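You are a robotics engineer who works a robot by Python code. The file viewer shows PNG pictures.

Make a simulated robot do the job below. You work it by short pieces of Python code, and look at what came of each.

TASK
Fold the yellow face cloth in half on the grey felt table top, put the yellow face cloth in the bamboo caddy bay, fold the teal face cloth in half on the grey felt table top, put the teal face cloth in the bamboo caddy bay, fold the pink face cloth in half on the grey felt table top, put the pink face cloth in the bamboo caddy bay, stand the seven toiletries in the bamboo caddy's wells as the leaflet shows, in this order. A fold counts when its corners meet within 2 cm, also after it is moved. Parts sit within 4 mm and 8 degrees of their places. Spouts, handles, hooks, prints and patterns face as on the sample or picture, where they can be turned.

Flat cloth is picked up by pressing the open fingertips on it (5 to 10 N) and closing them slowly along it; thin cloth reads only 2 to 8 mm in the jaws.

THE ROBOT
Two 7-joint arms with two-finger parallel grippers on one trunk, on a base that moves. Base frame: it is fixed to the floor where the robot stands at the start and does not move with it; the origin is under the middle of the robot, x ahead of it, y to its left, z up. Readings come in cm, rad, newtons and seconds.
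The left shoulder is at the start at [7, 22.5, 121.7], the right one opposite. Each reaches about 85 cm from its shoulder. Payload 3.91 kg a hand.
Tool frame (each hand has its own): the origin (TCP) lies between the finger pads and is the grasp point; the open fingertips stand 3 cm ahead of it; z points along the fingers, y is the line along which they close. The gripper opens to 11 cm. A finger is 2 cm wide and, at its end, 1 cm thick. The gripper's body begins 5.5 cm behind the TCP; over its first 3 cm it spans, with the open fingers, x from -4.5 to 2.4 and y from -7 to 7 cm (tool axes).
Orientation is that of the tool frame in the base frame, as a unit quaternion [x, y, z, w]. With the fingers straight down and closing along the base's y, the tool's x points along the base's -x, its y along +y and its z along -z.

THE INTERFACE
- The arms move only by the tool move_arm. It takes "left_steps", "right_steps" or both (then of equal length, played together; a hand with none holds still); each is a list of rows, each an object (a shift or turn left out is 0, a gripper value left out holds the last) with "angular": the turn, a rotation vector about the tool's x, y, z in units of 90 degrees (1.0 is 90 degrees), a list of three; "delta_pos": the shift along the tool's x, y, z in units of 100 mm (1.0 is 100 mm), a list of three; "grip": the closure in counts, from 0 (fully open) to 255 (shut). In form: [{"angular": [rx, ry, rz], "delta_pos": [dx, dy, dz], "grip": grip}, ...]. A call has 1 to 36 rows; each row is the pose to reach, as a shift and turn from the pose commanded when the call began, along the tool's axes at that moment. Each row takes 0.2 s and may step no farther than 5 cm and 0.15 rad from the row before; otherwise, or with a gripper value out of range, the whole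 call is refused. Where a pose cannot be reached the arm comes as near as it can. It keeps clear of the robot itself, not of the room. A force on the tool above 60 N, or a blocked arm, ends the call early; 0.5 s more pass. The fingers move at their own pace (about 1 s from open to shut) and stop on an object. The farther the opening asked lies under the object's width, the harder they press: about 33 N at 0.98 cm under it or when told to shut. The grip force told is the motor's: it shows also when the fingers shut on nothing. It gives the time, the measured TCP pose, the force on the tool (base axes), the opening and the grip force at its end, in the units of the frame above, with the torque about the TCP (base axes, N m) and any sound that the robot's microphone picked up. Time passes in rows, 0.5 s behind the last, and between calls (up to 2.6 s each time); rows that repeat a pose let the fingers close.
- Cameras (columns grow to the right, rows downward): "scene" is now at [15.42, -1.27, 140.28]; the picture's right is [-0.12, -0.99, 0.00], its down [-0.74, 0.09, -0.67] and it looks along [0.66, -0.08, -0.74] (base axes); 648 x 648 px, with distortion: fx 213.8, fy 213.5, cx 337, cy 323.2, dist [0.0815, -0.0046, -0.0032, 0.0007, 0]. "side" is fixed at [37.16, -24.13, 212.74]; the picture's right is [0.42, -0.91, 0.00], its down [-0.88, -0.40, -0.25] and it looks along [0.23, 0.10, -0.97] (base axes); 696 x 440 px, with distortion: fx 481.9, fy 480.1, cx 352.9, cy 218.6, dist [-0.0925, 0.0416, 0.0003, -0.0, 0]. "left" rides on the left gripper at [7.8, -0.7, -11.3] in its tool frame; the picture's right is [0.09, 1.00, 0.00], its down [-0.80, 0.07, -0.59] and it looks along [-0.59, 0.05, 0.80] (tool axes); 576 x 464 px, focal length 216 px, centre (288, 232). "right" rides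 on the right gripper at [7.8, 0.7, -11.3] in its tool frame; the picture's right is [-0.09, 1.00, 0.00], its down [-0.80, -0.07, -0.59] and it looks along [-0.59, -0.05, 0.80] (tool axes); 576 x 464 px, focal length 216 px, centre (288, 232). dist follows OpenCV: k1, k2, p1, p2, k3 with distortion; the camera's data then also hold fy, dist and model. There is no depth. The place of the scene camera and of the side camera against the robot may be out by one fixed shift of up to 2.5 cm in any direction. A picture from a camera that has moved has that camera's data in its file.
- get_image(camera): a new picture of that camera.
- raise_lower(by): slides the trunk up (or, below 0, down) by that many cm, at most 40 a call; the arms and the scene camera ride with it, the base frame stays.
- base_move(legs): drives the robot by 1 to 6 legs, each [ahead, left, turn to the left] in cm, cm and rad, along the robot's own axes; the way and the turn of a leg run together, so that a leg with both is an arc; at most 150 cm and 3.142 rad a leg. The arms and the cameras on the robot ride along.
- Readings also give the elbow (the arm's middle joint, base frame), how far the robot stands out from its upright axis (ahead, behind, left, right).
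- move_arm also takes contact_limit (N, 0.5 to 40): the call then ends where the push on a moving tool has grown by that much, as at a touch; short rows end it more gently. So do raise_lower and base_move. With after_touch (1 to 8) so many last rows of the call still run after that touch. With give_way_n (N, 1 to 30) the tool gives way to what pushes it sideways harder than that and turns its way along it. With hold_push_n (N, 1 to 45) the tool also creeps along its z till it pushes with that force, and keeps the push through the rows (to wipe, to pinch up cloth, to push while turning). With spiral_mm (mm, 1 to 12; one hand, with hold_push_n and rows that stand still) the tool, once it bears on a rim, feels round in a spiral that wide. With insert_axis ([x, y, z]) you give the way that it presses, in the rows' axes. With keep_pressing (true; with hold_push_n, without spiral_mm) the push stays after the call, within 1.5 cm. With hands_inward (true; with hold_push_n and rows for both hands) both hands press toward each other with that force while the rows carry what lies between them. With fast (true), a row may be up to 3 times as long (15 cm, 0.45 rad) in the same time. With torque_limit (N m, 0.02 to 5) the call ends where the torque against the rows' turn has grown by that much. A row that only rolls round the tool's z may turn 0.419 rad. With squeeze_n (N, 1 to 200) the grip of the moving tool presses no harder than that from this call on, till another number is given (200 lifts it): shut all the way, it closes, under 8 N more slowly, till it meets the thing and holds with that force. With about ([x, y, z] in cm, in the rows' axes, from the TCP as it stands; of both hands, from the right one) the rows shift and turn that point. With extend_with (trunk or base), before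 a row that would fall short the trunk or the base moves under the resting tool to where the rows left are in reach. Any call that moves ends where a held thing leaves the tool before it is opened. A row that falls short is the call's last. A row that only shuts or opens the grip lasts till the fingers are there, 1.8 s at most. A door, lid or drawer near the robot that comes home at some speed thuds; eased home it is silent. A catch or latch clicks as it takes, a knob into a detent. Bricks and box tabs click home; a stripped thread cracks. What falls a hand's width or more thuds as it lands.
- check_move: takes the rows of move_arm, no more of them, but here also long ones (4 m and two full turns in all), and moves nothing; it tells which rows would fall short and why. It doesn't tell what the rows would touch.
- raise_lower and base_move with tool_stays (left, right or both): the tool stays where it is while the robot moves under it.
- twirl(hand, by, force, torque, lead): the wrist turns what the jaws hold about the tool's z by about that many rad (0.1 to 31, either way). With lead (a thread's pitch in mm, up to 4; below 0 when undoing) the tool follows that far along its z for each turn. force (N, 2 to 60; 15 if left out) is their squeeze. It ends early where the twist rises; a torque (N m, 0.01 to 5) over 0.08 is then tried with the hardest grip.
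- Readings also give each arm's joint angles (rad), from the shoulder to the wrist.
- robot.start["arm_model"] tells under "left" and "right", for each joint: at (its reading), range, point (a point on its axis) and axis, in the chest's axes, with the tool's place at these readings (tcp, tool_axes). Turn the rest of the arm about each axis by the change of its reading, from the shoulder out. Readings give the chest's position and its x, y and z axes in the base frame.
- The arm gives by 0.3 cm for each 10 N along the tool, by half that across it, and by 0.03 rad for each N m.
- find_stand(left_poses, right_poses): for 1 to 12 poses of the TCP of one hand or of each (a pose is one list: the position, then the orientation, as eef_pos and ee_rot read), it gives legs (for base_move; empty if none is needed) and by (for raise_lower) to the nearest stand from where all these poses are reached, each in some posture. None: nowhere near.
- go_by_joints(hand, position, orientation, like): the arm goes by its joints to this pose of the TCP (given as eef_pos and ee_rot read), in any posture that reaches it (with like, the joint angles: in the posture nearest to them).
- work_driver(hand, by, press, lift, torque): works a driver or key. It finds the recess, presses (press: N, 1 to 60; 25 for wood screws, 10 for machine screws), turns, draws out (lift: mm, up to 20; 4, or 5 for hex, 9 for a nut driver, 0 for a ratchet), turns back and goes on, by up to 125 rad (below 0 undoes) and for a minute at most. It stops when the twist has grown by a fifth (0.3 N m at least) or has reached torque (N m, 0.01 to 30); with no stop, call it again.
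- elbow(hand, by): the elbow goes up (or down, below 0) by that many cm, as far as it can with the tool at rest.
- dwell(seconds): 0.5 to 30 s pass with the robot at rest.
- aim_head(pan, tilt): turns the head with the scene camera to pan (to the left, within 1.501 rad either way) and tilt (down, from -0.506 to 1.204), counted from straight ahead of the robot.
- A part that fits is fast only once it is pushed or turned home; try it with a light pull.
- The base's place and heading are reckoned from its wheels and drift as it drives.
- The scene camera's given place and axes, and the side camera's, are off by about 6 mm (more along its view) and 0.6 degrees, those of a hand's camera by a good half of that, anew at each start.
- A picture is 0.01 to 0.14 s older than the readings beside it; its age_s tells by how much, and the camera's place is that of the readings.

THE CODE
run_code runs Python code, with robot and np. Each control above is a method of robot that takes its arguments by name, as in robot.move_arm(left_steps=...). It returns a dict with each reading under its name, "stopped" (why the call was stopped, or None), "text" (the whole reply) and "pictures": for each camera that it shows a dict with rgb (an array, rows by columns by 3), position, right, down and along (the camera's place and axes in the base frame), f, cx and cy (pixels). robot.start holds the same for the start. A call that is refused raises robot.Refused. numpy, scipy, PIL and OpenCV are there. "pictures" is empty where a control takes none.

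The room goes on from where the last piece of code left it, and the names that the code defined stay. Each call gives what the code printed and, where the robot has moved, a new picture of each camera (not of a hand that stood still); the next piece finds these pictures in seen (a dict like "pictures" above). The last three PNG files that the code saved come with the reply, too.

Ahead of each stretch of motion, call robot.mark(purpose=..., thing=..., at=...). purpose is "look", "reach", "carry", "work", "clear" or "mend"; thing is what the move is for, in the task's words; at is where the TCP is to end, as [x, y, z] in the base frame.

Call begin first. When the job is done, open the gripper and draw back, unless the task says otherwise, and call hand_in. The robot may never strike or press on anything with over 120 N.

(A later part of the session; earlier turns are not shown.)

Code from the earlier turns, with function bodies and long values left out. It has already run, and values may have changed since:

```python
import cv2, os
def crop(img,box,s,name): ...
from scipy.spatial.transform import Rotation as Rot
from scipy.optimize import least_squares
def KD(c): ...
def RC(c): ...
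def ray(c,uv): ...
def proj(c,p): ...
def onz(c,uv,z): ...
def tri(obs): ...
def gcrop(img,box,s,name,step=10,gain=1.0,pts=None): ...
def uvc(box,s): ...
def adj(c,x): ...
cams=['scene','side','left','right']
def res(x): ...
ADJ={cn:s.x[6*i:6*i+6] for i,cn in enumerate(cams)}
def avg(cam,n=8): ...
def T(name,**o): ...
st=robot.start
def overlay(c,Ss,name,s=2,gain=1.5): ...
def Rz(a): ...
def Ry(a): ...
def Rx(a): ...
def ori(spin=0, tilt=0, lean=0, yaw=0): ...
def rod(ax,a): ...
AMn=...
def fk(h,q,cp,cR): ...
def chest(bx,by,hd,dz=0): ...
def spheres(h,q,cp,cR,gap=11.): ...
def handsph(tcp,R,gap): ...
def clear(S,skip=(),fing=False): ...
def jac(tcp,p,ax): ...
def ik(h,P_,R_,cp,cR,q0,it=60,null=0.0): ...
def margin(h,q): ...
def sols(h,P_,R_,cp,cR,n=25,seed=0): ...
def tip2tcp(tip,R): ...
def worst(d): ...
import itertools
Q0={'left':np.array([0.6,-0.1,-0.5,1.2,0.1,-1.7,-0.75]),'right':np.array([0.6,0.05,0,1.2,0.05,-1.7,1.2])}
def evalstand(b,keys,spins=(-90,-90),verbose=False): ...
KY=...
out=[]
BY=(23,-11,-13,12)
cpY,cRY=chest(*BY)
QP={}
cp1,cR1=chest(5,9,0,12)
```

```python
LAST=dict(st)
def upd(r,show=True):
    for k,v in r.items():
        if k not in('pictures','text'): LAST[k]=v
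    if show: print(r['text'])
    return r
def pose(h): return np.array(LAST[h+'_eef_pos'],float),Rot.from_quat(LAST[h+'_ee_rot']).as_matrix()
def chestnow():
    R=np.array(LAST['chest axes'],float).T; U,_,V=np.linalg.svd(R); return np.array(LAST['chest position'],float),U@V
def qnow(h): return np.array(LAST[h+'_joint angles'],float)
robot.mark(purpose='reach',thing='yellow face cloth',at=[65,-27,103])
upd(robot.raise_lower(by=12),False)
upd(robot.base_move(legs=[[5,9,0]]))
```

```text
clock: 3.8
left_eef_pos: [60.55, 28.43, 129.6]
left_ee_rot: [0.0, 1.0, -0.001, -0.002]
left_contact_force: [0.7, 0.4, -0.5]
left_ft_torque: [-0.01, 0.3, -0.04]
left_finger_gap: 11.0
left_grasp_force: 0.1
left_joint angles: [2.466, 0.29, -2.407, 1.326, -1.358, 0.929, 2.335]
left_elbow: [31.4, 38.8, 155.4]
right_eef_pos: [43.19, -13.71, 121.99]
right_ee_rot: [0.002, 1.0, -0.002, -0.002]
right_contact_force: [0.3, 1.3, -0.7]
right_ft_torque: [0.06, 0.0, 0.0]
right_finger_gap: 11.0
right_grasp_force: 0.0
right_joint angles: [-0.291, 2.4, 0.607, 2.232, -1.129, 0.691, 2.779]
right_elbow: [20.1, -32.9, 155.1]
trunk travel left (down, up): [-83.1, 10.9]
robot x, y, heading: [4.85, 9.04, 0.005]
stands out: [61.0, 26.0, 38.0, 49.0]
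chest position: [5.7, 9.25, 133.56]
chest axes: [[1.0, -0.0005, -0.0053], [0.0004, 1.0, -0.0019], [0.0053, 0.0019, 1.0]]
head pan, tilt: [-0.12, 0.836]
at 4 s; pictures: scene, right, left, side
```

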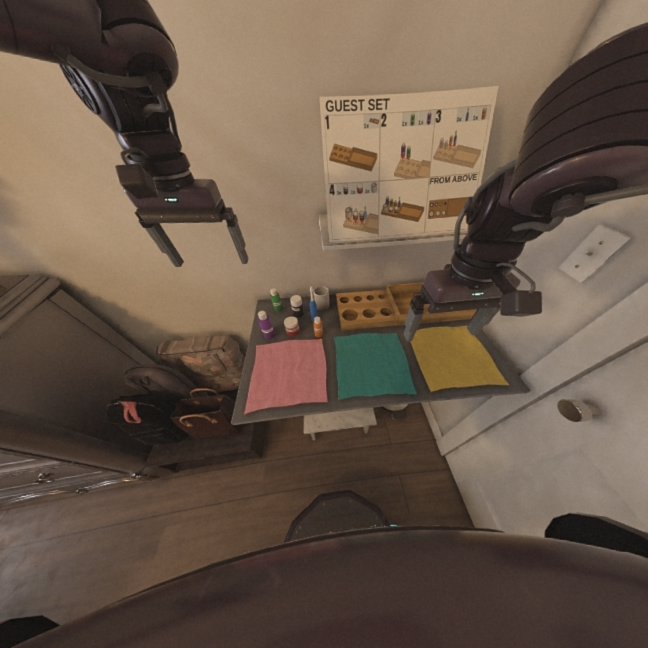

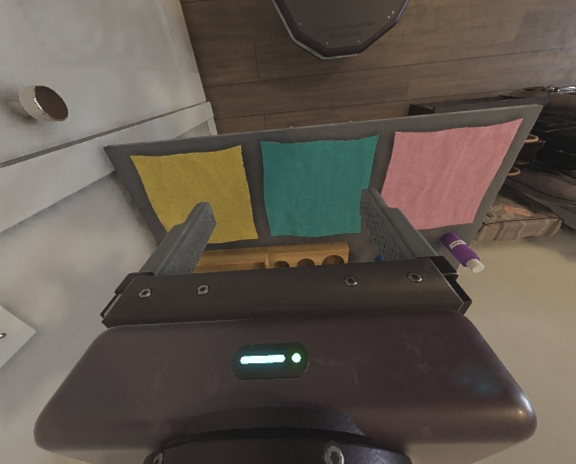

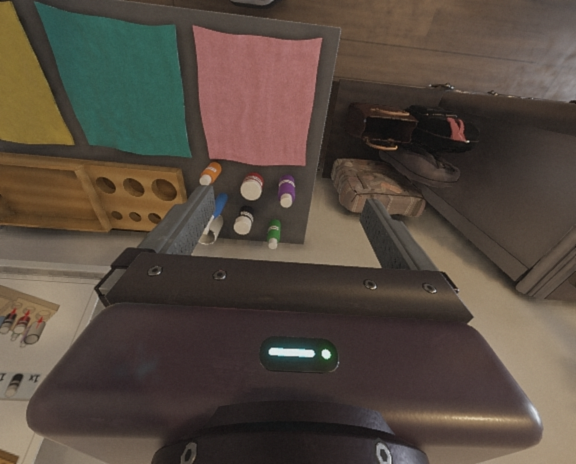

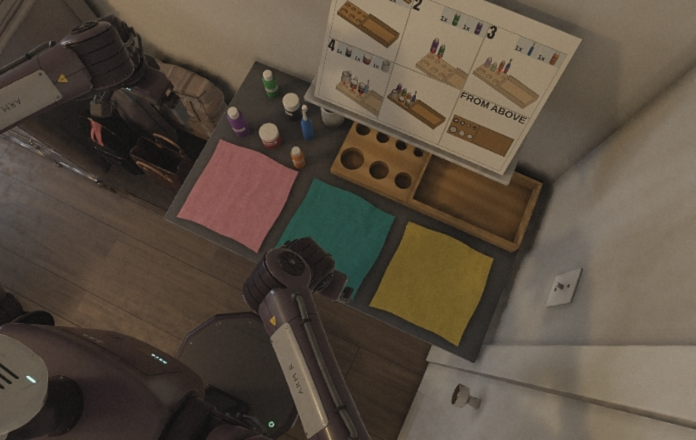

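```python
A1={c:avg(c) for c in cams}; L1=dict(LAST)
def quat(R): return [float(v) for v in Rot.from_matrix(R).as_quat()]
cp_,cR_=chestnow()
tcp,R,_,_=fk('left',QP['left'],cp_,cR_)
robot.mark(purpose='reach',thing='yellow face cloth',at=[float(v) for v in tcp])
r=upd(robot.go_by_joints(hand='left',position=[float(v) for v in tcp],orientation=quat(R),like=[float(v) for v in QP['left']]))
```

```text
Traceback (most recent call last):
  File "code15", line 7, in <module>
    r=upd(robot.go_by_joints(hand='left',position=[float(v) for v in tcp],orientation=quat(R),like=[float(v) for v in QP['left']]))
          ~~~~~~~~~~~~~~~~~~^^^^^^^^^^^^^^^^^^^^^^^^^^^^^^^^^^^^^^^^^^^^^^^^^^^^^^^^^^^^^^^^^^^^^^^^^^^^^^^^^^^^^^^^^^^^^^^^^^^^^^
Refused: it found no way there; nothing moved
at 4 s; pictures: scene, side
```

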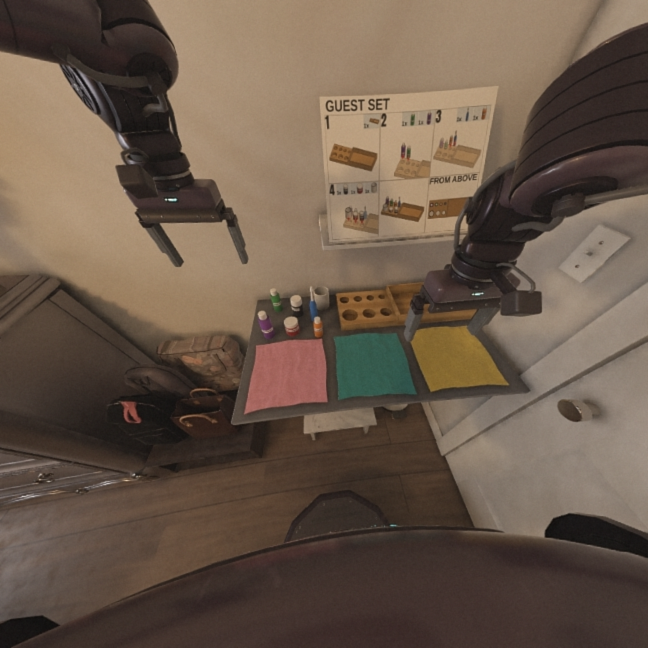

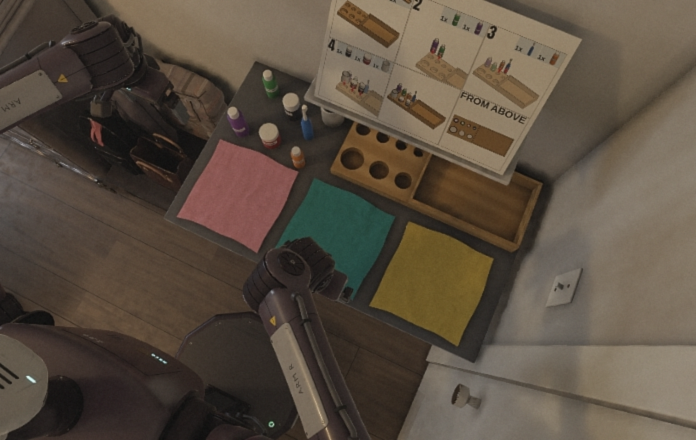

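```python
def segd(p,a,b):
    t=np.clip((p-a)@(b-a)/((b-a)@(b-a)),0,1); return np.linalg.norm(p-a-t*(b-a))
def ssd(A,B): return (np.linalg.norm(A[:,None,:3]-B[None,:,:3],axis=2)-A[:,None,3]-B[None,:,3]).min()
def swing(h,q1,qo,q0=None):
    cp_,cR_=chestnow(); q0=qnow(h) if q0 is None else q0; o='left' if h=='right' else 'right'; So=spheres(o,qo,cp_,cR_)
    a_=fk(h,q0,cp_,cR_)[0]; b_=fk(h,q1,cp_,cR_)[0]; dv=0;sk=0;ar=99;en=99
    for t in np.linspace(0,1,21):
        q=q0+(q1-q0)*t; p=fk(h,q,cp_,cR_)[0]; S=spheres(h,q,cp_,cR_)
        dv=max(dv,segd(p,a_,b_)); sk=max(sk,min(a_[2],b_[2])-p[2]); ar=min(ar,ssd(S,So)); en=min(en,min(clear(S,fing=True).values()))
    return np.array([dv,sk,ar,en])
cp_,cR_=chestnow()
print('orig',swing('left',QP['left'],qnow('right')),swing('right',QP['right'],qnow('left')))
for h,ys in(('left',(8,14,20)),('right',(-16,-22))):
  for y in ys:
    for x,z,tl in((52,104,30),(58,108,45),(62,112,55)):
        R=ori(-90,tl,0,10); q,e=ik(h,np.array([x,y,z]),R,cp_,cR_,QP[h],null=.5)
        print(h,x,y,z,tl,q,round(e,2),swing(h,q,qnow('left' if h=='right' else 'right')))
```

```text
orig [16.28  0.    1.43  9.94] [25.01  0.   28.48  7.52]
left 52 8 104 30 [ 0.46  0.19 -0.96  1.91  0.07 -1.79 -0.52] 0.01 [19.16  0.    2.79 10.47]
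left 58 8 108 45 [ 0.71  0.27 -1.11  1.84  0.04 -1.68 -0.36] 0.0 [14.93  0.    4.8   8.65]
left 62 8 112 55 [ 0.9   0.3  -1.22  1.79  0.02 -1.62 -0.26] 0.0 [12.26  0.21  6.16  6.31]
left 52 14 104 30 [ 0.34  0.31 -0.83  2.04  0.09 -1.76 -0.64] 0.01 [23.69  0.    4.58 11.27]
left 58 14 108 45 [ 0.6   0.41 -0.99  1.97  0.05 -1.63 -0.46] 0.0 [18.79  0.    8.33 10.29]
left 62 14 112 55 [ 0.8   0.46 -1.11  1.92  0.02 -1.57 -0.33] 0.0 [15.67  0.72 10.25  8.02]
left 52 20 104 30 [ 0.19  0.38 -0.65  2.13  0.14 -1.71 -0.83] 0.0 [29.85  0.    4.11 12.06]
left 58 20 108 45 [ 0.43  0.51 -0.8   2.07  0.08 -1.56 -0.62] 0.0 [24.6   0.    8.61 10.49]
left 62 20 112 55 [ 0.64  0.59 -0.94  2.02  0.04 -1.49 -0.46] 0.0 [20.73  0.92 12.11  7.98]
right 52 -16 104 30 [-0.05 -0.08  0.04  2.2   0.58 -1.64  0.77] 0.01 [24.55  0.   27.73  7.5 ]
right 58 -16 108 45 [ 0.22 -0.38  0.17  2.09  1.08 -1.45  0.03] 0.11 [33.98  0.   25.8   7.51]
right 62 -16 112 55 [ 0.22 -0.11  0.44  2.04 -1.1  -1.18  2.12] 0.02 [15.29  0.   30.93  7.49]
right 52 -22 104 30 [ 0.04 -0.15  0.26  2.15  0.61 -1.7   0.52] 0.01 [30.06  0.   27.14  7.51]
right 58 -22 108 45 [ 0.34 -0.34  0.38  2.04  1.11 -1.56 -0.15] 0.03 [40.21  0.   25.35  1.48]
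right 62 -22 112 55 [ 0.73 -0.38  0.6   1.87  1.45 -1.51 -0.95] 6.81 [51.81  0.29 24.89 -6.67]
at 4 s; pictures: none, as the robot has not moved
```

```python
def ikfix(h,P_,R_,cp,cR,q0,j,val):
    q0=np.array(q0,float); idx=[i for i in range(7) if i!=j]
    def f(x):
        q=q0.copy(); q[idx]=x; q[j]=val; tcp,R,_,_=fk(h,q,cp,cR); return np.r_[P_-tcp,20*cv2.Rodrigues(R_@R.T)[0].ravel()]
    rg=AMn[h]['rng'][idx]; s=least_squares(f,np.clip(q0[idx],rg[:,0]+.01,rg[:,1]-.01),bounds=(rg[:,0],rg[:,1])); q=q0.copy(); q[idx]=s.x; q[j]=val
    return q,np.linalg.norm(s.fun)
R=ori(-90,45,0,10)
qL,e=ik('left',np.array([58,11,108]),R,cp_,cR_,QP['left'],null=.5); print(qL,swing('left',qL,qnow('right')))
for x,y,z,tl in((56,-15,106,40),(58,-15,108,45),(60,-15,110,50)):
  for j2 in(-.1,0.05,.2,.35):
    R=ori(-90,tl,0,10); q,e=ikfix('right',np.array([x,y,z]),R,cp_,cR_,[.2,0,0,2,0,-1.5,1.2],1,j2)
    print(x,y,z,tl,q,round(e,2),swing('right',q,qL),fk('right',q,cp_,cR_)[2][3])
```

```text
[ 0.66  0.35 -1.06  1.91  0.04 -1.66 -0.4 ] [16.71  0.    6.69  9.51]
56 -15 106 40 [ 0.18 -0.1  -0.06  2.07  1.47 -1.57 -0.02] 0.28 [33.75  0.    8.37  7.51] [ 19.5  -10.14 104.62]
56 -15 106 40 [ 0.18  0.05 -0.16  2.07  1.47 -1.64  0.14] 0.99 [32.73  0.    8.61  7.52] [ 19.51 -14.44 104.49]
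56 -15 106 40 [ 0.2   0.2  -0.27  2.07  1.47 -1.71  0.3 ] 1.87 [31.74  0.    8.89  7.52] [ 19.89 -18.7  105.08]
56 -15 106 40 [ 0.24  0.35 -0.4   2.08  1.47 -1.77  0.47] 2.91 [30.67  0.    8.94  7.52] [ 20.61 -22.82 106.41]
58 -15 108 45 [ 0.25 -0.1  -0.05  2.05  1.47 -1.58 -0.02] 1.15 [34.99  0.    8.49  7.51] [ 21.53 -10.16 105.2 ]
58 -15 108 45 [ 0.19  0.05  0.36  2.05 -1.47 -1.21  2.62] 0.09 [14.54  0.   10.2   7.52] [ 19.59 -15.46 104.57]
58 -15 108 45 [ 0.17  0.2   0.27  2.05 -1.44 -1.13  2.75] 0.0 [13.44  0.   10.2   7.5 ] [ 19.15 -19.74 105.12]
58 -15 108 45 [ 0.16  0.35  0.18  2.06 -1.37 -1.05  2.85] 0.0 [12.43  0.   10.2   7.52] [ 18.61 -23.88 106.26]
60 -15 110 50 [ 0.2  -0.1   0.43  2.06 -1.24 -1.24  2.27] 0.0 [15.29  0.   10.2   7.49] [ 19.97 -11.09 104.65]
60 -15 110 50 [ 0.18  0.05  0.34  2.05 -1.27 -1.17  2.45] 0.0 [13.85  0.   10.2   7.52] [ 19.52 -15.43 104.55]
60 -15 110 50 [ 0.17  0.2   0.26  2.06 -1.25 -1.09  2.59] 0.0 [12.65  0.   10.2   7.5 ] [ 19.02 -19.72 105.08]
60 -15 110 50 [ 0.16  0.35  0.17  2.06 -1.2  -1.02  2.71] 0.0 [11.67  0.   10.2   7.52] [ 18.63 -23.87 106.26]
at 4 s; pictures: none, as the robot has not moved
```

```python
for x,y,z,tl,ln in((56,-15,106,40,0),(58,-15,108,45,0),(60,-15,109,50,0),(60,-17,109,50,-8),(60,-19,109,50,-15)):
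  for j5 in(-.7,-.3,0):
    R=ori(-90,tl,ln,10); q,e=ikfix('right',np.array([x,y,z]),R,cp_,cR_,[.2,0,0,2,0,-1.5,1.2],4,j5)
    print(x,y,z,tl,ln,q,round(e,2),swing('right',q,qL),fk('right',q,cp_,cR_)[2][3])
tcp,R,_,_=fk('left',qL,cp_,cR_)
robot.mark(purpose='reach',thing='yellow face cloth',at=[float(v) for v in tcp])
r=upd(robot.go_by_joints(hand='left',position=[float(v) for v in tcp],orientation=quat(R),like=[float(v) for v in qL]))
```

```text
56 -15 106 40 0 [ 0.08 -0.4   0.46  2.15 -0.7  -1.48  1.54] 0.02 [19.67  0.   10.2   7.5 ] [ 16.29  -2.35 105.88]
56 -15 106 40 0 [ 0.03 -0.38  0.34  2.17 -0.3  -1.47  1.23] 0.0 [20.6   0.   10.2   7.51] [ 14.85  -2.65 105.6 ]
56 -15 106 40 0 [ 0.01 -0.36  0.26  2.18  0.   -1.47  1.01] 0.0 [21.92  0.   10.01  7.51] [ 14.39  -3.17 105.37]
58 -15 108 45 0 [ 0.13 -0.4   0.47  2.14 -0.7  -1.42  1.53] 0.05 [19.48  0.   10.2   7.5 ] [ 17.54  -2.36 106.09]
58 -15 108 45 0 [ 0.08 -0.4   0.35  2.16 -0.3  -1.42  1.22] 0.17 [20.61  0.   10.2   7.5 ] [ 16.26  -2.18 105.95]
58 -15 108 45 0 [ 0.07 -0.4   0.28  2.16  0.   -1.43  0.97] 0.17 [22.35  0.    9.98  7.5 ] [ 16.04  -2.05 105.97]
60 -15 109 50 0 [ 0.15 -0.39  0.47  2.1  -0.7  -1.33  1.54] 0.0 [19.19  0.   10.2   7.51] [ 18.22  -2.82 106.05]
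60 -15 109 50 0 [ 0.11 -0.4   0.36  2.12 -0.3  -1.33  1.22] 0.49 [20.35  0.   10.2   7.5 ] [ 17.03  -2.18 106.07]
60 -15 109 50 0 [ 0.1  -0.4   0.28  2.13  0.   -1.35  0.98] 0.8 [22.1   0.    9.98  7.5 ] [ 16.92  -2.04 106.11]
60 -17 109 50 -8 [ 0.21 -0.4   0.53  2.07 -0.7  -1.35  1.59] 2.09 [21.35  0.   10.2   7.5 ] [ 19.61  -2.48 106.53]
60 -17 109 50 -8 [ 0.18 -0.4   0.42  2.09 -0.3  -1.41  1.28] 2.53 [23.06  0.   10.2   7.5 ] [ 19.02  -2.28 106.45]
60 -17 109 50 -8 [ 0.2  -0.4   0.36  2.09  0.   -1.46  1.03] 2.58 [25.67  0.    9.97  7.5 ] [ 19.49  -2.18 106.61]
60 -19 109 50 -15 [ 0.27 -0.4   0.6   2.03 -0.7  -1.38  1.63] 3.99 [23.73  0.   10.2   7.5 ] [ 21.22  -2.57 106.98]
60 -19 109 50 -15 [ 0.28 -0.4   0.5   2.04 -0.3  -1.5   1.31] 4.26 [26.82  0.   10.2   7.5 ] [ 21.69  -2.43 107.2 ]
60 -19 109 50 -15 [ 0.33 -0.4   0.48  2.03  0.   -1.59  1.03] 3.97 [30.67  0.    9.97  7.5 ] [ 22.86  -2.39 107.67]
clock: 8.5
left_eef_pos: [58.01, 11.01, 108.04]
left_ee_rot: [0.595, 0.706, 0.294, 0.246]
left_contact_force: [-3.5, -1.8, -2.2]
left_ft_torque: [0.29, -0.44, 0.15]
left_finger_gap: 11.0
left_grasp_force: 0.1
left_joint angles: [0.646, 0.356, -1.035, 1.925, 0.002, -1.658, -0.384]
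left_elbow: [30.1, 40.3, 111.3]
right_eef_pos: [43.0, -14.1, 121.98]
right_ee_rot: [0.002, 1.0, 0.0, -0.001]
right_contact_force: [0.5, 0.6, -1.4]
right_ft_torque: [0.07, 0.01, 0.03]
right_finger_gap: 11.0
right_grasp_force: 0.1
right_joint angles: [-0.293, 2.402, 0.606, 2.231, -1.127, 0.689, 2.779]
right_elbow: [20.1, -32.9, 155.1]
trunk travel left (down, up): [-83.1, 10.9]
robot x, y, heading: [4.82, 9.0, 0.003]
stands out: [60.0, 26.0, 38.0, 50.0]
chest position: [5.42, 8.85, 133.59]
chest axes: [[1.0, -0.0011, -0.0034], [0.0011, 1.0, 0.0009], [0.0034, -0.0009, 1.0]]
head pan, tilt: [-0.122, 0.836]
at 9 s; pictures: scene, right, left, side
```

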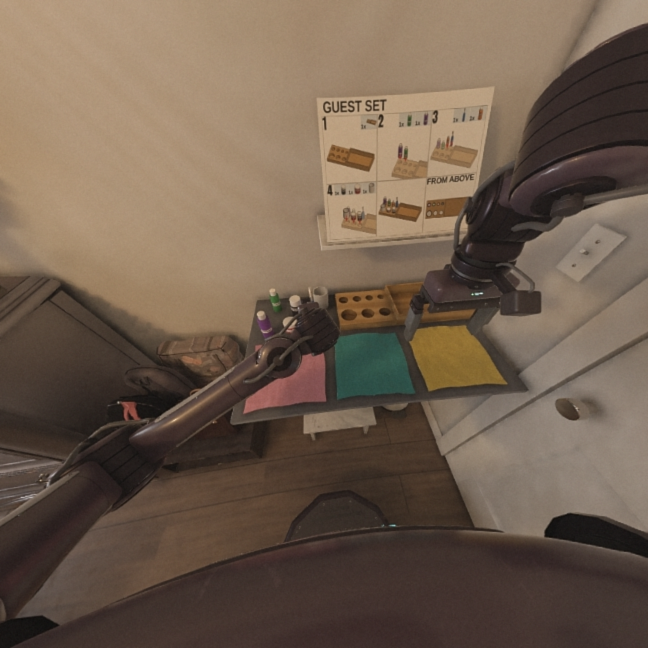

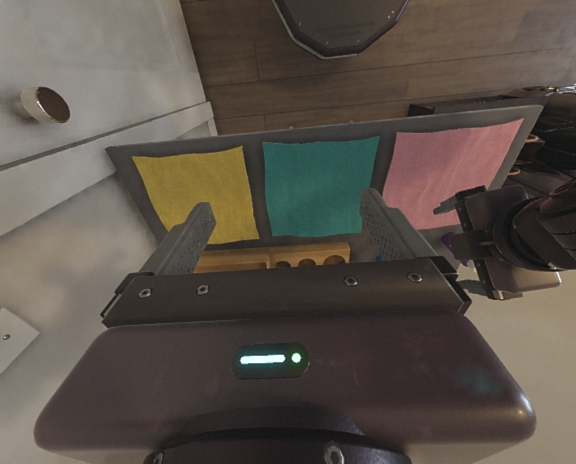

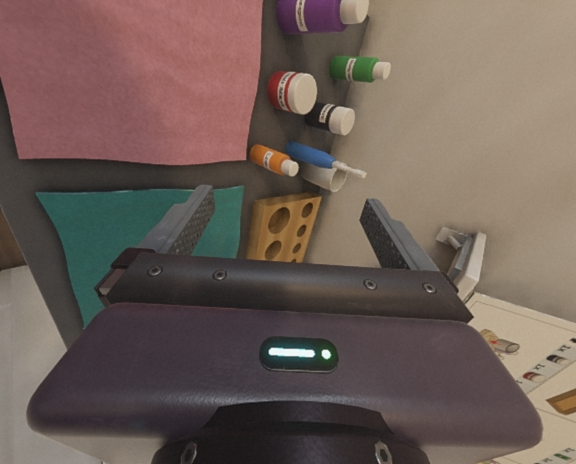

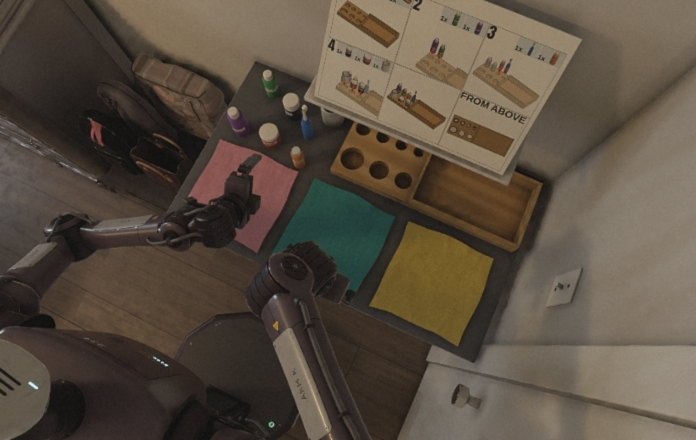

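```python
A2={c:avg(c) for c in cams}; L2=dict(LAST)
cp_,cR_=chestnow()
for x,y,z,tl,ln,yw in((58,-15,108,45,0,0),(58,-15,108,45,8,0),(60,-15,109,50,8,5),(58,-13,108,45,8,5),(60,-14,110,50,5,0)):
  for j5 in(-.6,-.3,0):
    R=ori(-90,tl,ln,yw); q,e=ikfix('right',np.array([x,y,z]),R,cp_,cR_,[.2,0,0,2,0,-1.5,1.2],4,j5)
    print(x,y,z,tl,ln,yw,q,round(e,2),swing('right',q,qnow('left')),fk('right',q,cp_,cR_)[2][3])
```

```text
58 -15 108 45 0 0 [ 0.02  0.01  0.17  2.15 -0.6  -1.35  2.04] 0.0 [13.78  0.    9.38  7.1 ] [ 14.42 -14.17 103.65]
58 -15 108 45 0 0 [-0.01 -0.04  0.12  2.16 -0.3  -1.36  1.75] 0.0 [15.11  0.    9.38  7.09] [ 13.61 -12.73 103.6 ]
58 -15 108 45 0 0 [-0.02 -0.07  0.07  2.17  0.   -1.36  1.47] 0.0 [17.01  0.    9.38  7.1 ] [ 13.38 -11.64 103.64]
58 -15 108 45 8 0 [ 0.04  0.31 -0.01  2.15 -0.6  -1.35  2.28] 0.0 [12.    0.    8.43  7.1 ] [ 15.04 -22.77 105.15]
58 -15 108 45 8 0 [ 0.    0.28 -0.05  2.16 -0.3  -1.36  1.99] 0.0 [12.87  0.    8.43  7.1 ] [ 14.01 -21.65 104.72]
58 -15 108 45 8 0 [-0.01  0.25 -0.1   2.17  0.   -1.36  1.72] 0.0 [14.5   0.    8.43  7.1 ] [ 13.61 -20.72 104.45]
60 -15 109 50 8 5 [ 0.05  0.3   0.03  2.12 -0.6  -1.21  2.18] 0.0 [11.34  0.    9.39  7.1 ] [ 15.25 -22.51 105.09]
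60 -15 109 50 8 5 [ 0.01  0.13  0.05  2.13 -0.3  -1.24  1.76] 0.0 [13.09  0.    9.39  7.14] [ 14.11 -17.48 103.88]
60 -15 109 50 8 5 [-0.   -0.    0.03  2.14  0.   -1.25  1.39] 0.0 [15.55  0.    9.39  7.1 ] [ 13.84 -13.64 103.61]
58 -13 108 45 8 5 [ 0.03  0.23 -0.    2.15 -0.6  -1.34  2.16] 0.0 [12.35  0.    7.19  7.1 ] [ 14.86 -20.51 104.5 ]
58 -13 108 45 8 5 [-0.    0.19 -0.04  2.16 -0.3  -1.35  1.87] 0.0 [13.17  0.    7.19  7.11] [ 13.8  -19.09 104.11]
58 -13 108 45 8 5 [-0.02  0.15 -0.09  2.17  0.   -1.35  1.58] 0.0 [14.75  0.    7.19  7.13] [ 13.38 -17.93 103.89]
60 -14 110 50 5 0 [ 0.09  0.36 -0.05  2.13 -0.6  -1.27  2.38] 0.0 [11.4   0.    7.89  7.12] [ 16.58 -24.19 105.86]
60 -14 110 50 5 0 [ 0.05  0.26 -0.06  2.14 -0.3  -1.29  2.02] 0.0 [12.33  0.    7.89  7.1 ] [ 15.32 -21.29 104.74]
60 -14 110 50 5 0 [ 0.03  0.18 -0.09  2.15  0.   -1.3   1.7 ] 0.0 [14.12  0.    7.89  7.12] [ 14.78 -18.89 104.15]
at 9 s; pictures: none, as the robot has not moved
```

```python
R=ori(-90,45,2,0); qR,e=ikfix('right',np.array([58,-15,108.]),R,cp_,cR_,[.2,0,0,2,0,-1.5,1.2],4,-.15); print(qR,swing('right',qR,qnow('left')))
robot.mark(purpose='reach',thing='yellow face cloth',at=[58,-15,108])
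r=upd(robot.go_by_joints(hand='right',position=[58,-15,108],orientation=quat(R),like=[float(v) for v in qR]))
```

```text
[-0.02  0.03  0.05  2.17 -0.15 -1.36  1.67] [15.24  0.    9.11  7.1 ]
clock: 13.8
left_eef_pos: [58.01, 11.03, 108.03]
left_ee_rot: [0.595, 0.706, 0.294, 0.246]
left_contact_force: [-2.3, 0.1, -1.8]
left_ft_torque: [-0.05, -0.38, -0.03]
left_finger_gap: 11.0
left_grasp_force: 0.1
left_joint angles: [0.646, 0.356, -1.033, 1.925, 0.0, -1.658, -0.384]
left_elbow: [30.1, 40.3, 111.3]
right_eef_pos: [57.94, -15.03, 108.04]
right_ee_rot: [0.647, 0.66, 0.257, 0.283]
right_contact_force: [-0.7, 1.8, -0.2]
right_ft_torque: [-0.01, -0.18, -0.3]
right_finger_gap: 11.0
right_grasp_force: 0.1
right_joint angles: [0.134, 0.316, 0.096, 2.112, -1.208, -1.267, 2.847]
right_elbow: [17.7, -23.0, 105.6]
trunk travel left (down, up): [-83.1, 10.9]
robot x, y, heading: [4.82, 9.0, 0.003]
stands out: [60.0, 26.0, 38.0, 38.0]
chest position: [5.42, 8.89, 133.56]
chest axes: [[1.0, -0.0011, -0.0034], [0.0011, 1.0, 0.0006], [0.0034, -0.0006, 1.0]]
head pan, tilt: [-0.122, 0.836]
at 14 s; pictures: scene, right, side
```

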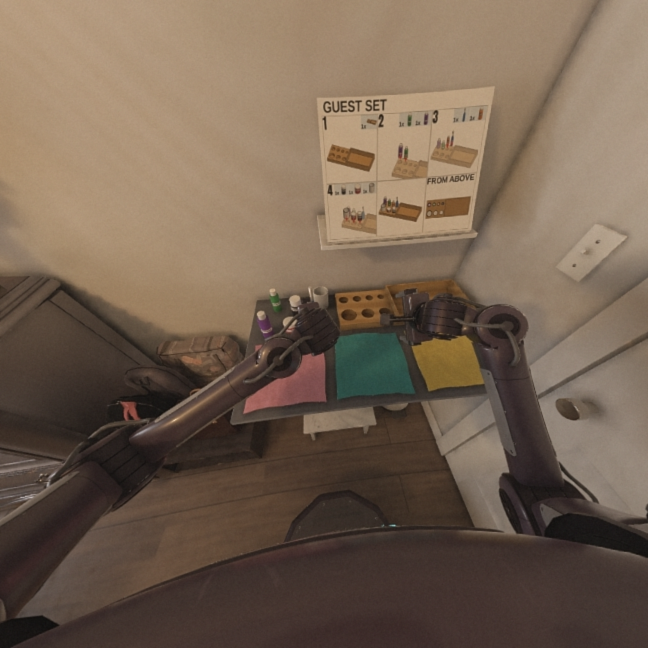

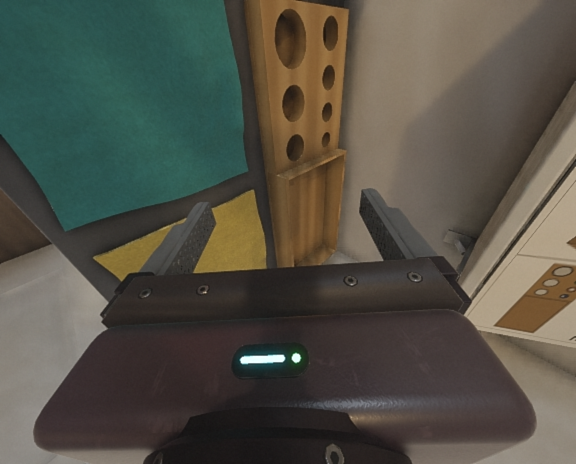

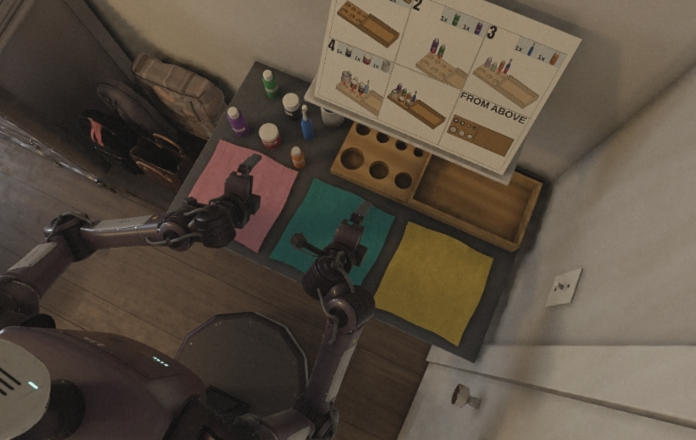

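```python
A3={c:avg(c) for c in cams}; L3=dict(LAST)
cp_,cR_=chestnow()
C3={c:adj(A3[c],ADJ[c]) for c in cams}
overlay(C3['side'],[spheres(h,qnow(h),cp_,cR_) for h in('left','right')],'a.png')
for t in (0,.5,.8,1):
    b_=np.array([4.82,9,0.17,12])*(1-t)+np.array(BY)*t; c1,c2=chest(*b_)
    for h in('left','right'):
        S=spheres(h,qnow(h),c1,c2); cl=clear(S,fing=True); print(t,h,fk(h,qnow(h),c1,c2)[0],sorted([(round(v,1),k) for k,v in cl.items()])[:3])
gcrop(A3['right']['rgb'],(430,160,576,370),5,'b.png',step=50)
```

```text
0 left [ 57.62  11.43 108.52] [(np.float64(16.6), 'shelf'), (np.float64(18.1), 'table'), (np.float64(18.9), 'leaf1')]
0 right [ 57.57 -14.71 108.48] [(np.float64(15.5), 'shelf'), (np.float64(17.2), 'leaf1'), (np.float64(18.1), 'table')]
0.5 left [ 66.64  -4.64 108.52] [(np.float64(7.8), 'shelf'), (np.float64(9.6), 'leaf1'), (np.float64(15.8), 'leaf2')]
0.5 right [ 63.59 -30.61 108.48] [(np.float64(10.3), 'shelf'), (np.float64(12.2), 'leaf1'), (np.float64(15.4), 'knob')]
0.8 left [ 71.72 -14.26 108.52] [(np.float64(3.9), 'shelf'), (np.float64(5.8), 'leaf1'), (np.float64(12.0), 'leaf2')]
0.8 right [ 66.89 -39.96 108.48] [(np.float64(7.6), 'shelf'), (np.float64(9.3), 'frame'), (np.float64(9.3), 'knob')]
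1 left [ 74.96 -20.66 108.52] [(np.float64(1.3), 'shelf'), (np.float64(3.4), 'leaf1'), (np.float64(10.0), 'leaf2')]
1 right [ 68.96 -46.11 108.48] [(np.float64(3.9), 'frame'), (np.float64(5.7), 'wallR'), (np.float64(5.9), 'knob')]
at 14 s; pictures: a.png, b.png
```

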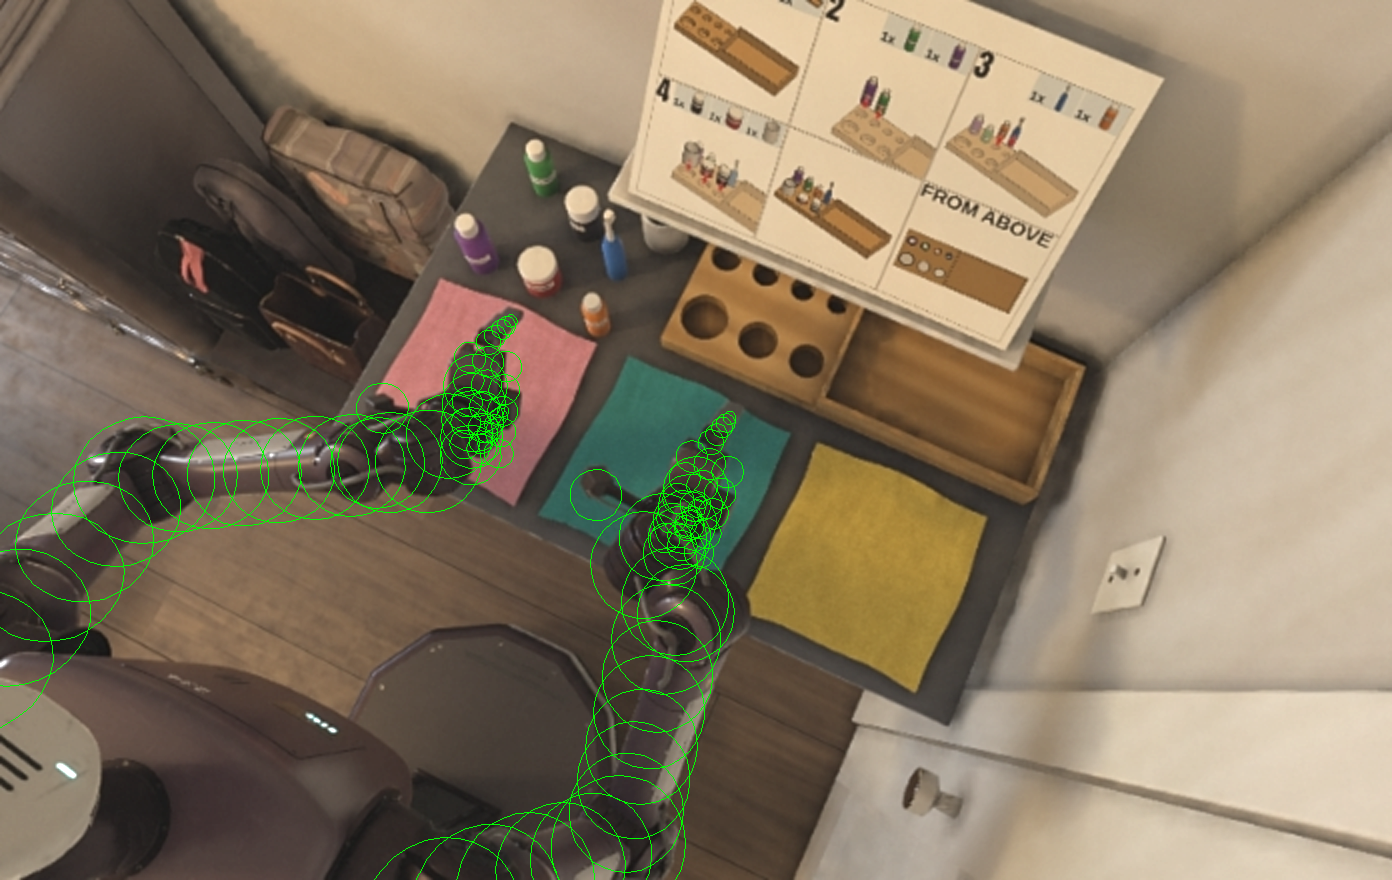

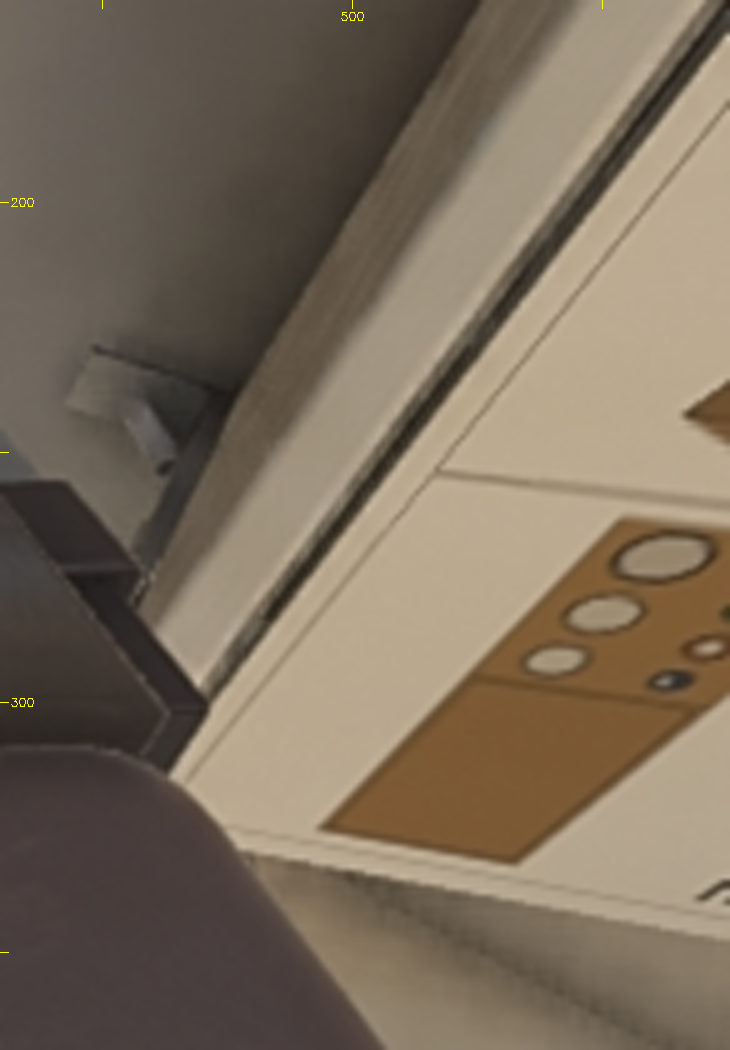

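```python
from scipy.interpolate import CubicSpline, PchipInterpolator
def gcount(gap): return int(np.clip(round(255*(1-gap/11.)),0,255))
def rows_from(p0,R0,poses):
    rows=[]
    for p,R,g in poses:
        row=dict(delta_pos=[float(v) for v in R0.T@(np.array(p)-p0)/10],angular=[float(v) for v in Rot.from_matrix(R0.T@R).as_rotvec()/(np.pi/2)])
        if g is not None: row['grip']=gcount(g)
        rows.append(row)
    return rows
def plan(way,vmax=3.0,wmax=.11,n=None,ease=True,start=None,nmin=2):
    # way: {hand:[(pos,R,gap or None),...]}; smooth path through the waypoints, same timing for both hands
    W_={}; seg=None
    for h,w in way.items():
        p0,R0=start[h] if start and h in start else pose(h)
        ps=np.array([p0]+[np.array(x[0],float) for x in w]); Rs=[R0]+[x[1] for x in w]
        rv=np.array([Rot.from_matrix(R@R0.T).as_rotvec() for R in Rs])
        gs=[LAST[h+'_finger_gap']]
        for x in w: gs.append(gs[-1] if x[2] is None else x[2])
        use=any(x[2] is not None for x in w)
        d=np.maximum(np.linalg.norm(np.diff(ps,axis=0),axis=1)/vmax,np.array([Rot.from_matrix(Rs[i+1]@Rs[i].T).magnitude() for i in range(len(w))])/wmax)
        seg=d if seg is None else np.maximum(seg,d); W_[h]=(p0,R0,ps,rv,np.array(gs),use)
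    s=np.r_[0,np.cumsum(np.maximum(seg,.05))]
    if n is None: n=max(nmin,int(np.ceil(s[-1]+(2 if ease else 0))))
    v=np.ones(n)
    if ease and n>=4:
        v[0]=.35; v[1]=.75; v[-1]=.3; v[-2]=.65
    u=np.cumsum(v)/v.sum()*s[-1]; out={}
    for h,(p0,R0,ps,rv,gs,use) in W_.items():
        P_=PchipInterpolator(s,ps)(u); V=PchipInterpolator(s,rv)(u); G=np.interp(u,s,gs)
        out[h]=(p0,R0,[(P_[i],Rot.from_rotvec(V[i]).as_matrix()@R0,G[i] if use else None) for i in range(n)])
    return out
def args(pl): return {h+'_steps':rows_from(*v) for h,v in pl.items()}
def sim(pl,skip=(),verbose=True,base=None,q0=None):
    cp_,cR_=chestnow() if base is None else chest(*base); SS={}; res={}
    for h,(p0,R0,ps) in pl.items():
        q=qnow(h) if q0 is None else q0[h]; best={}; g=LAST[h+'_finger_gap']; SS[h]=[]; em=0; mg=9
        off=p0-fk(h,q,cp_,cR_)[0] if q0 is None else 0
        for p,R,gg in ps:
            g=g if gg is None else gg
            q,e=ik(h,p-off,R,cp_,cR_,q,null=.3); em=max(em,e); mg=min(mg,margin(h,q))
            S=spheres(h,q,cp_,cR_,g); S[:,:3]+=off; SS[h].append(S)
            for k,v in clear(S,skip).items(): best[k]=min(best.get(k,99),v)
            for k,v in clear(S[S[:,4]==5],tuple(skip)+('table',),fing=True).items(): best['f:'+k]=min(best.get('f:'+k,99),v)
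        res[h]=q
        if verbose: print(h,len(ps),'rows; ik err',round(em,2),'margin',round(mg,2),'q',q,[(k,round(float(v),1)) for k,v in sorted(best.items(),key=lambda kv:kv[1])[:4]])
    if len(pl)==2 and verbose: print('arms apart',round(min(ssd(a_,b_) for a_,b_ in zip(SS['left'],SS['right'])),1))
    elif verbose:
        h=list(pl)[0]; o='left' if h=='right' else 'right'; So=spheres(o,qnow(o),cp_,cR_,LAST[o+'_finger_gap']); print('arms apart',round(min(ssd(a_,So) for a_ in SS[h]),1))
    return res
def chk(pl): print('check:',robot.check_move(**args(pl))['text'])
CMD={}
def brief(r):
    print('t',r['clock'],'stopped:',r['stopped'])
    for h in('left','right'):
        p,R=pose(h); print(' ',h,'tcp',p,'tip',p+3*R[:,2],'F',np.array(LAST[h+'_contact_force']),'gap',LAST[h+'_finger_gap'],'gf',LAST[h+'_grasp_force'],'q',qnow(h),'elb',LAST[h+'_elbow'])
    known=('clock','left_','right_','trunk travel','robot x','stands out','chest ','head pan')
    for l in r['text'].split('\n'):
        if not l.startswith(known): print('  >',l)
def go(pl,**kw):
    r=upd(robot.move_arm(**args(pl),**kw),False); brief(r)
    for h,v in pl.items(): CMD[h]=(v[2][-1][0],v[2][-1][1])
    return r
def mark(purpose,thing,at): robot.mark(purpose=purpose,thing=thing,at=[round(float(v),1) for v in at])
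def viabase(b,p,R):
    # pose that becomes (p,R) once the base stands at b
    x,y,hd=LAST['robot x, y, heading']; M=Rz(np.degrees(hd)-b[2]); return M@(np.array(p,float)-[b[0],b[1],0])+[x,y,0],M@R
way={}
for h,y in(('left',-26.5),('right',-45.5)):
    R=ori(-90,15,0); p,R=viabase(BY,tip2tcp([67,y,93],R),R); way[h]=[(p,R,4.5)]
pl=plan(way); sim(pl); chk(pl); print(way)
```

```text
left 8 rows; ik err 0.0 margin 0.26 q [ 0.33 -0.01 -0.85  1.65  0.05 -1.75 -0.55] [('table', 15.8), ('f:orange', 16.4), ('f:shelf', 17.1), ('shelf', 19.2)]
right 8 rows; ik err 0.01 margin 0.18 q [ 0.11 -0.2   0.32  1.85 -0.68 -1.7   1.68] [('table', 15.8), ('f:shelf', 16.1), ('f:leaf1', 17.8), ('f:block', 18.5)]
arms apart 4.0
check: every row is in reach
{'left': [(array([50.44,  3.76, 95.9 ]), array([[-0.23,  0.94,  0.25],
       [ 0.97,  0.22,  0.06],
       [-0.  ,  0.26, -0.97]]), 4.5)], 'right': [(array([ 54.77, -14.74,  95.9 ]), array([[-0.23,  0.94,  0.25],
       [ 0.97,  0.22,  0.06],
       [-0.  ,  0.26, -0.97]]), 4.5)]}
at 14 s; pictures: scene, side
```

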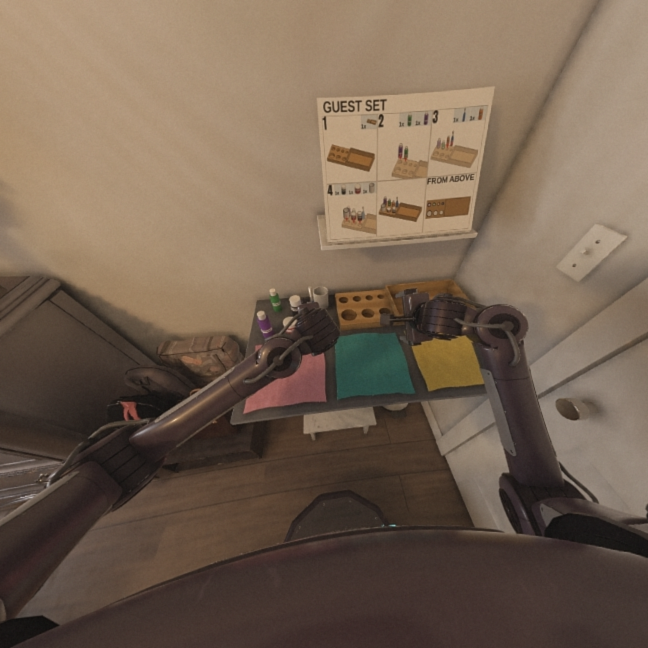

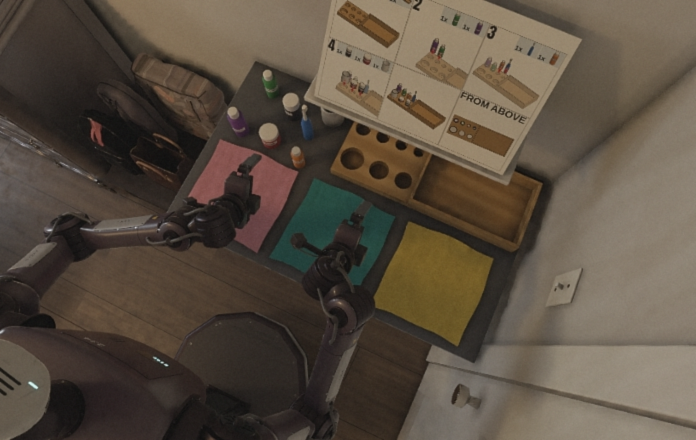

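```python
for h in way: way[h]=[(way[h][0][0],way[h][0][1],4.0)]
pl=plan(way)
mark('reach','yellow face cloth',way['right'][0][0]); r=go(pl)
for t in (.5,.8,1):
    b_=np.array([4.82,9,0.17,12])*(1-t)+np.array(BY)*t; c1,c2=chest(*b_)
    for h in('left','right'):
        S=spheres(h,qnow(h),c1,c2,4); cl=clear(S,fing=True); print(t,h,fk(h,qnow(h),c1,c2)[0],sorted([(round(float(v),1),k) for k,v in cl.items()])[:3])
```

```text
t 16.9 stopped: None
  left tcp [50.45  3.67 95.9 ] tip [51.2   3.85 93.  ] F [-1.2 -1.4 -1. ] gap 4.03 gf 0.1 q [ 0.34 -0.01 -0.88  1.64  0.13 -1.75 -0.6 ] elb [23.21, 29.7, 105.8]
  right tcp [ 54.81 -14.64  95.81] tip [ 55.57 -14.45  92.91] F [0.4 1.2 0.5] gap 4.06 gf 0.0 q [ 0.09 -0.17  0.27  1.86 -0.53 -1.68  1.58] elb [16.5, -8.9, 104.3]
  > left joints allow a turn about the tool's z of: [1.92, 0.0]
  > right joints allow a turn about the tool's z of: [2.618, 0.0]
0.5 left [ 58.37 -11.21  96.34] [(9.0, 'table'), (15.6, 'block'), (17.9, 'shelf')]
0.5 right [ 60.72 -29.82  96.32] [(8.9, 'table'), (12.6, 'bayN'), (13.9, 'bayL')]
0.8 left [ 63.02 -20.25  96.34] [(9.0, 'table'), (10.7, 'bayL'), (10.7, 'bayN')]
0.8 right [ 64.08 -38.98  96.32] [(8.9, 'table'), (9.6, 'bayN'), (11.6, 'frame')]
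1 left [ 66.   -26.25  96.34] [(8.0, 'bayN'), (8.4, 'bayL'), (9.0, 'table')]
1 right [ 66.2  -45.    96.32] [(6.0, 'switch'), (6.9, 'frame'), (7.6, 'wallR')]
at 17 s; pictures: scene, right, left, side
```

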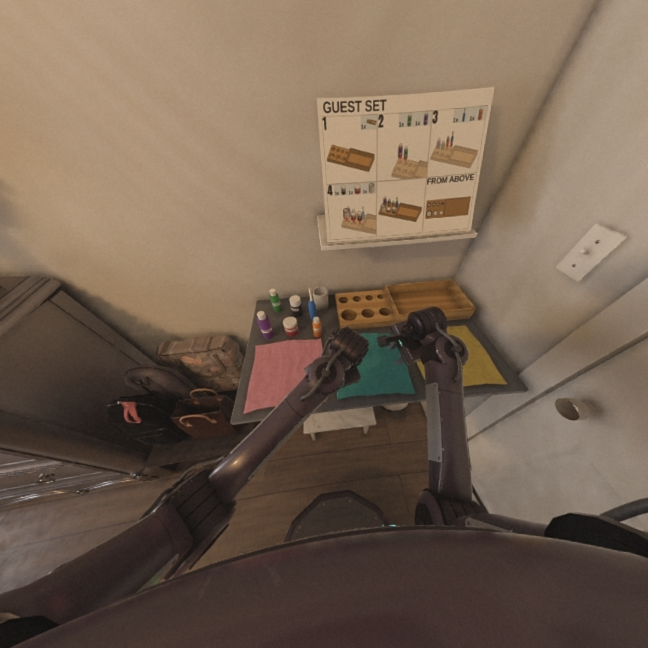

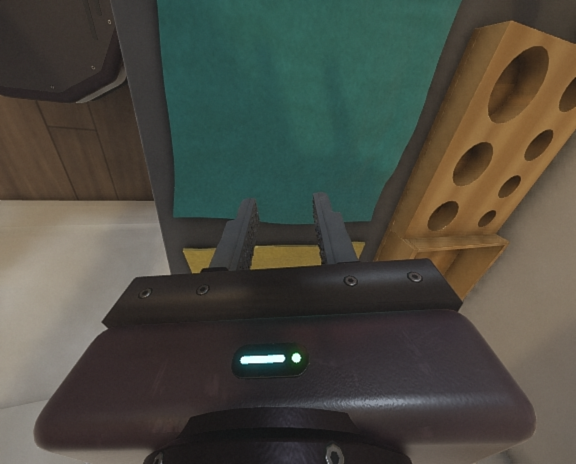

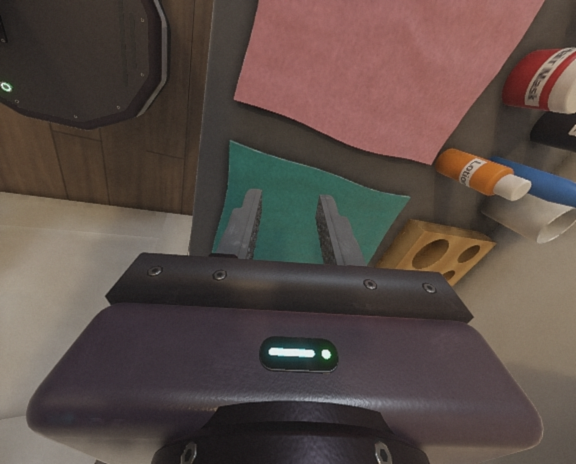

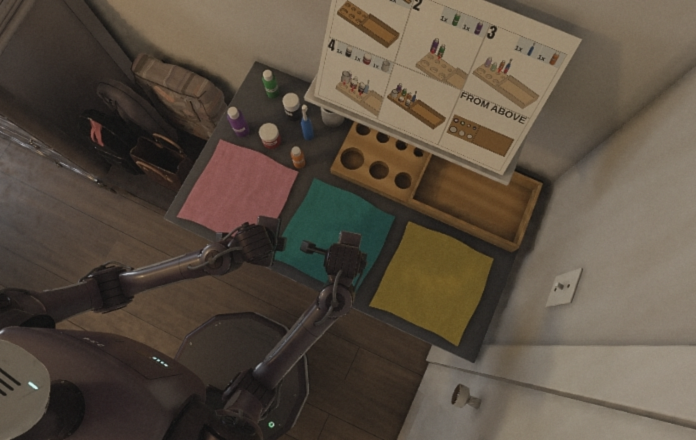

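```python
A4={c:avg(c) for c in cams}; L4=dict(LAST)
def leg(b):
    x,y,hd=LAST['robot x, y, heading']; th=np.radians(b[2])-hd
    d=Rz(-np.degrees(hd+th/2))@np.array([b[0]-x,b[1]-y,0])/np.sinc(th/2/np.pi); return [float(d[0]),float(d[1]),float(th)]
mark('reach','yellow face cloth',[66.2,-45.3,96])
print(leg(BY)); r=upd(robot.base_move(legs=[leg(BY)]))
```

```text
[20.34523054787478, -17.883228309651283, -0.22989280275926285]
clock: 20.2
left_eef_pos: [66.15, -25.55, 95.95]
left_ee_rot: [0.697, 0.705, 0.093, 0.092]
left_contact_force: [-1.8, 0.0, -1.4]
left_ft_torque: [-0.1, -0.18, -0.08]
left_finger_gap: 4.03
left_grasp_force: 0.1
left_joint angles: [0.342, -0.005, -0.878, 1.646, 0.129, -1.751, -0.595]
left_elbow: [45.3, 5.8, 105.7]
right_eef_pos: [66.44, -44.38, 95.87]
right_ee_rot: [0.699, 0.702, 0.096, 0.092]
right_contact_force: [0.2, 1.2, -1.0]
right_ft_torque: [0.14, -0.14, -0.1]
right_finger_gap: 4.06
right_grasp_force: 0.0
right_joint angles: [0.065, -0.133, 0.192, 1.88, -0.274, -1.677, 1.41]
right_elbow: [29.4, -31.2, 103.9]
trunk travel left (down, up): [-83.0, 11.0]
robot x, y, heading: [22.85, -10.53, -0.223]
stands out: [54.0, 26.0, 29.0, 30.0]
chest position: [23.36, -10.67, 133.52]
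chest axes: [[0.9757, -0.2191, -0.0035], [0.2191, 0.9757, 0.001], [0.0032, -0.0018, 1.0]]
head pan, tilt: [-0.122, 0.836]
at 20 s; pictures: scene, right, left, side
```

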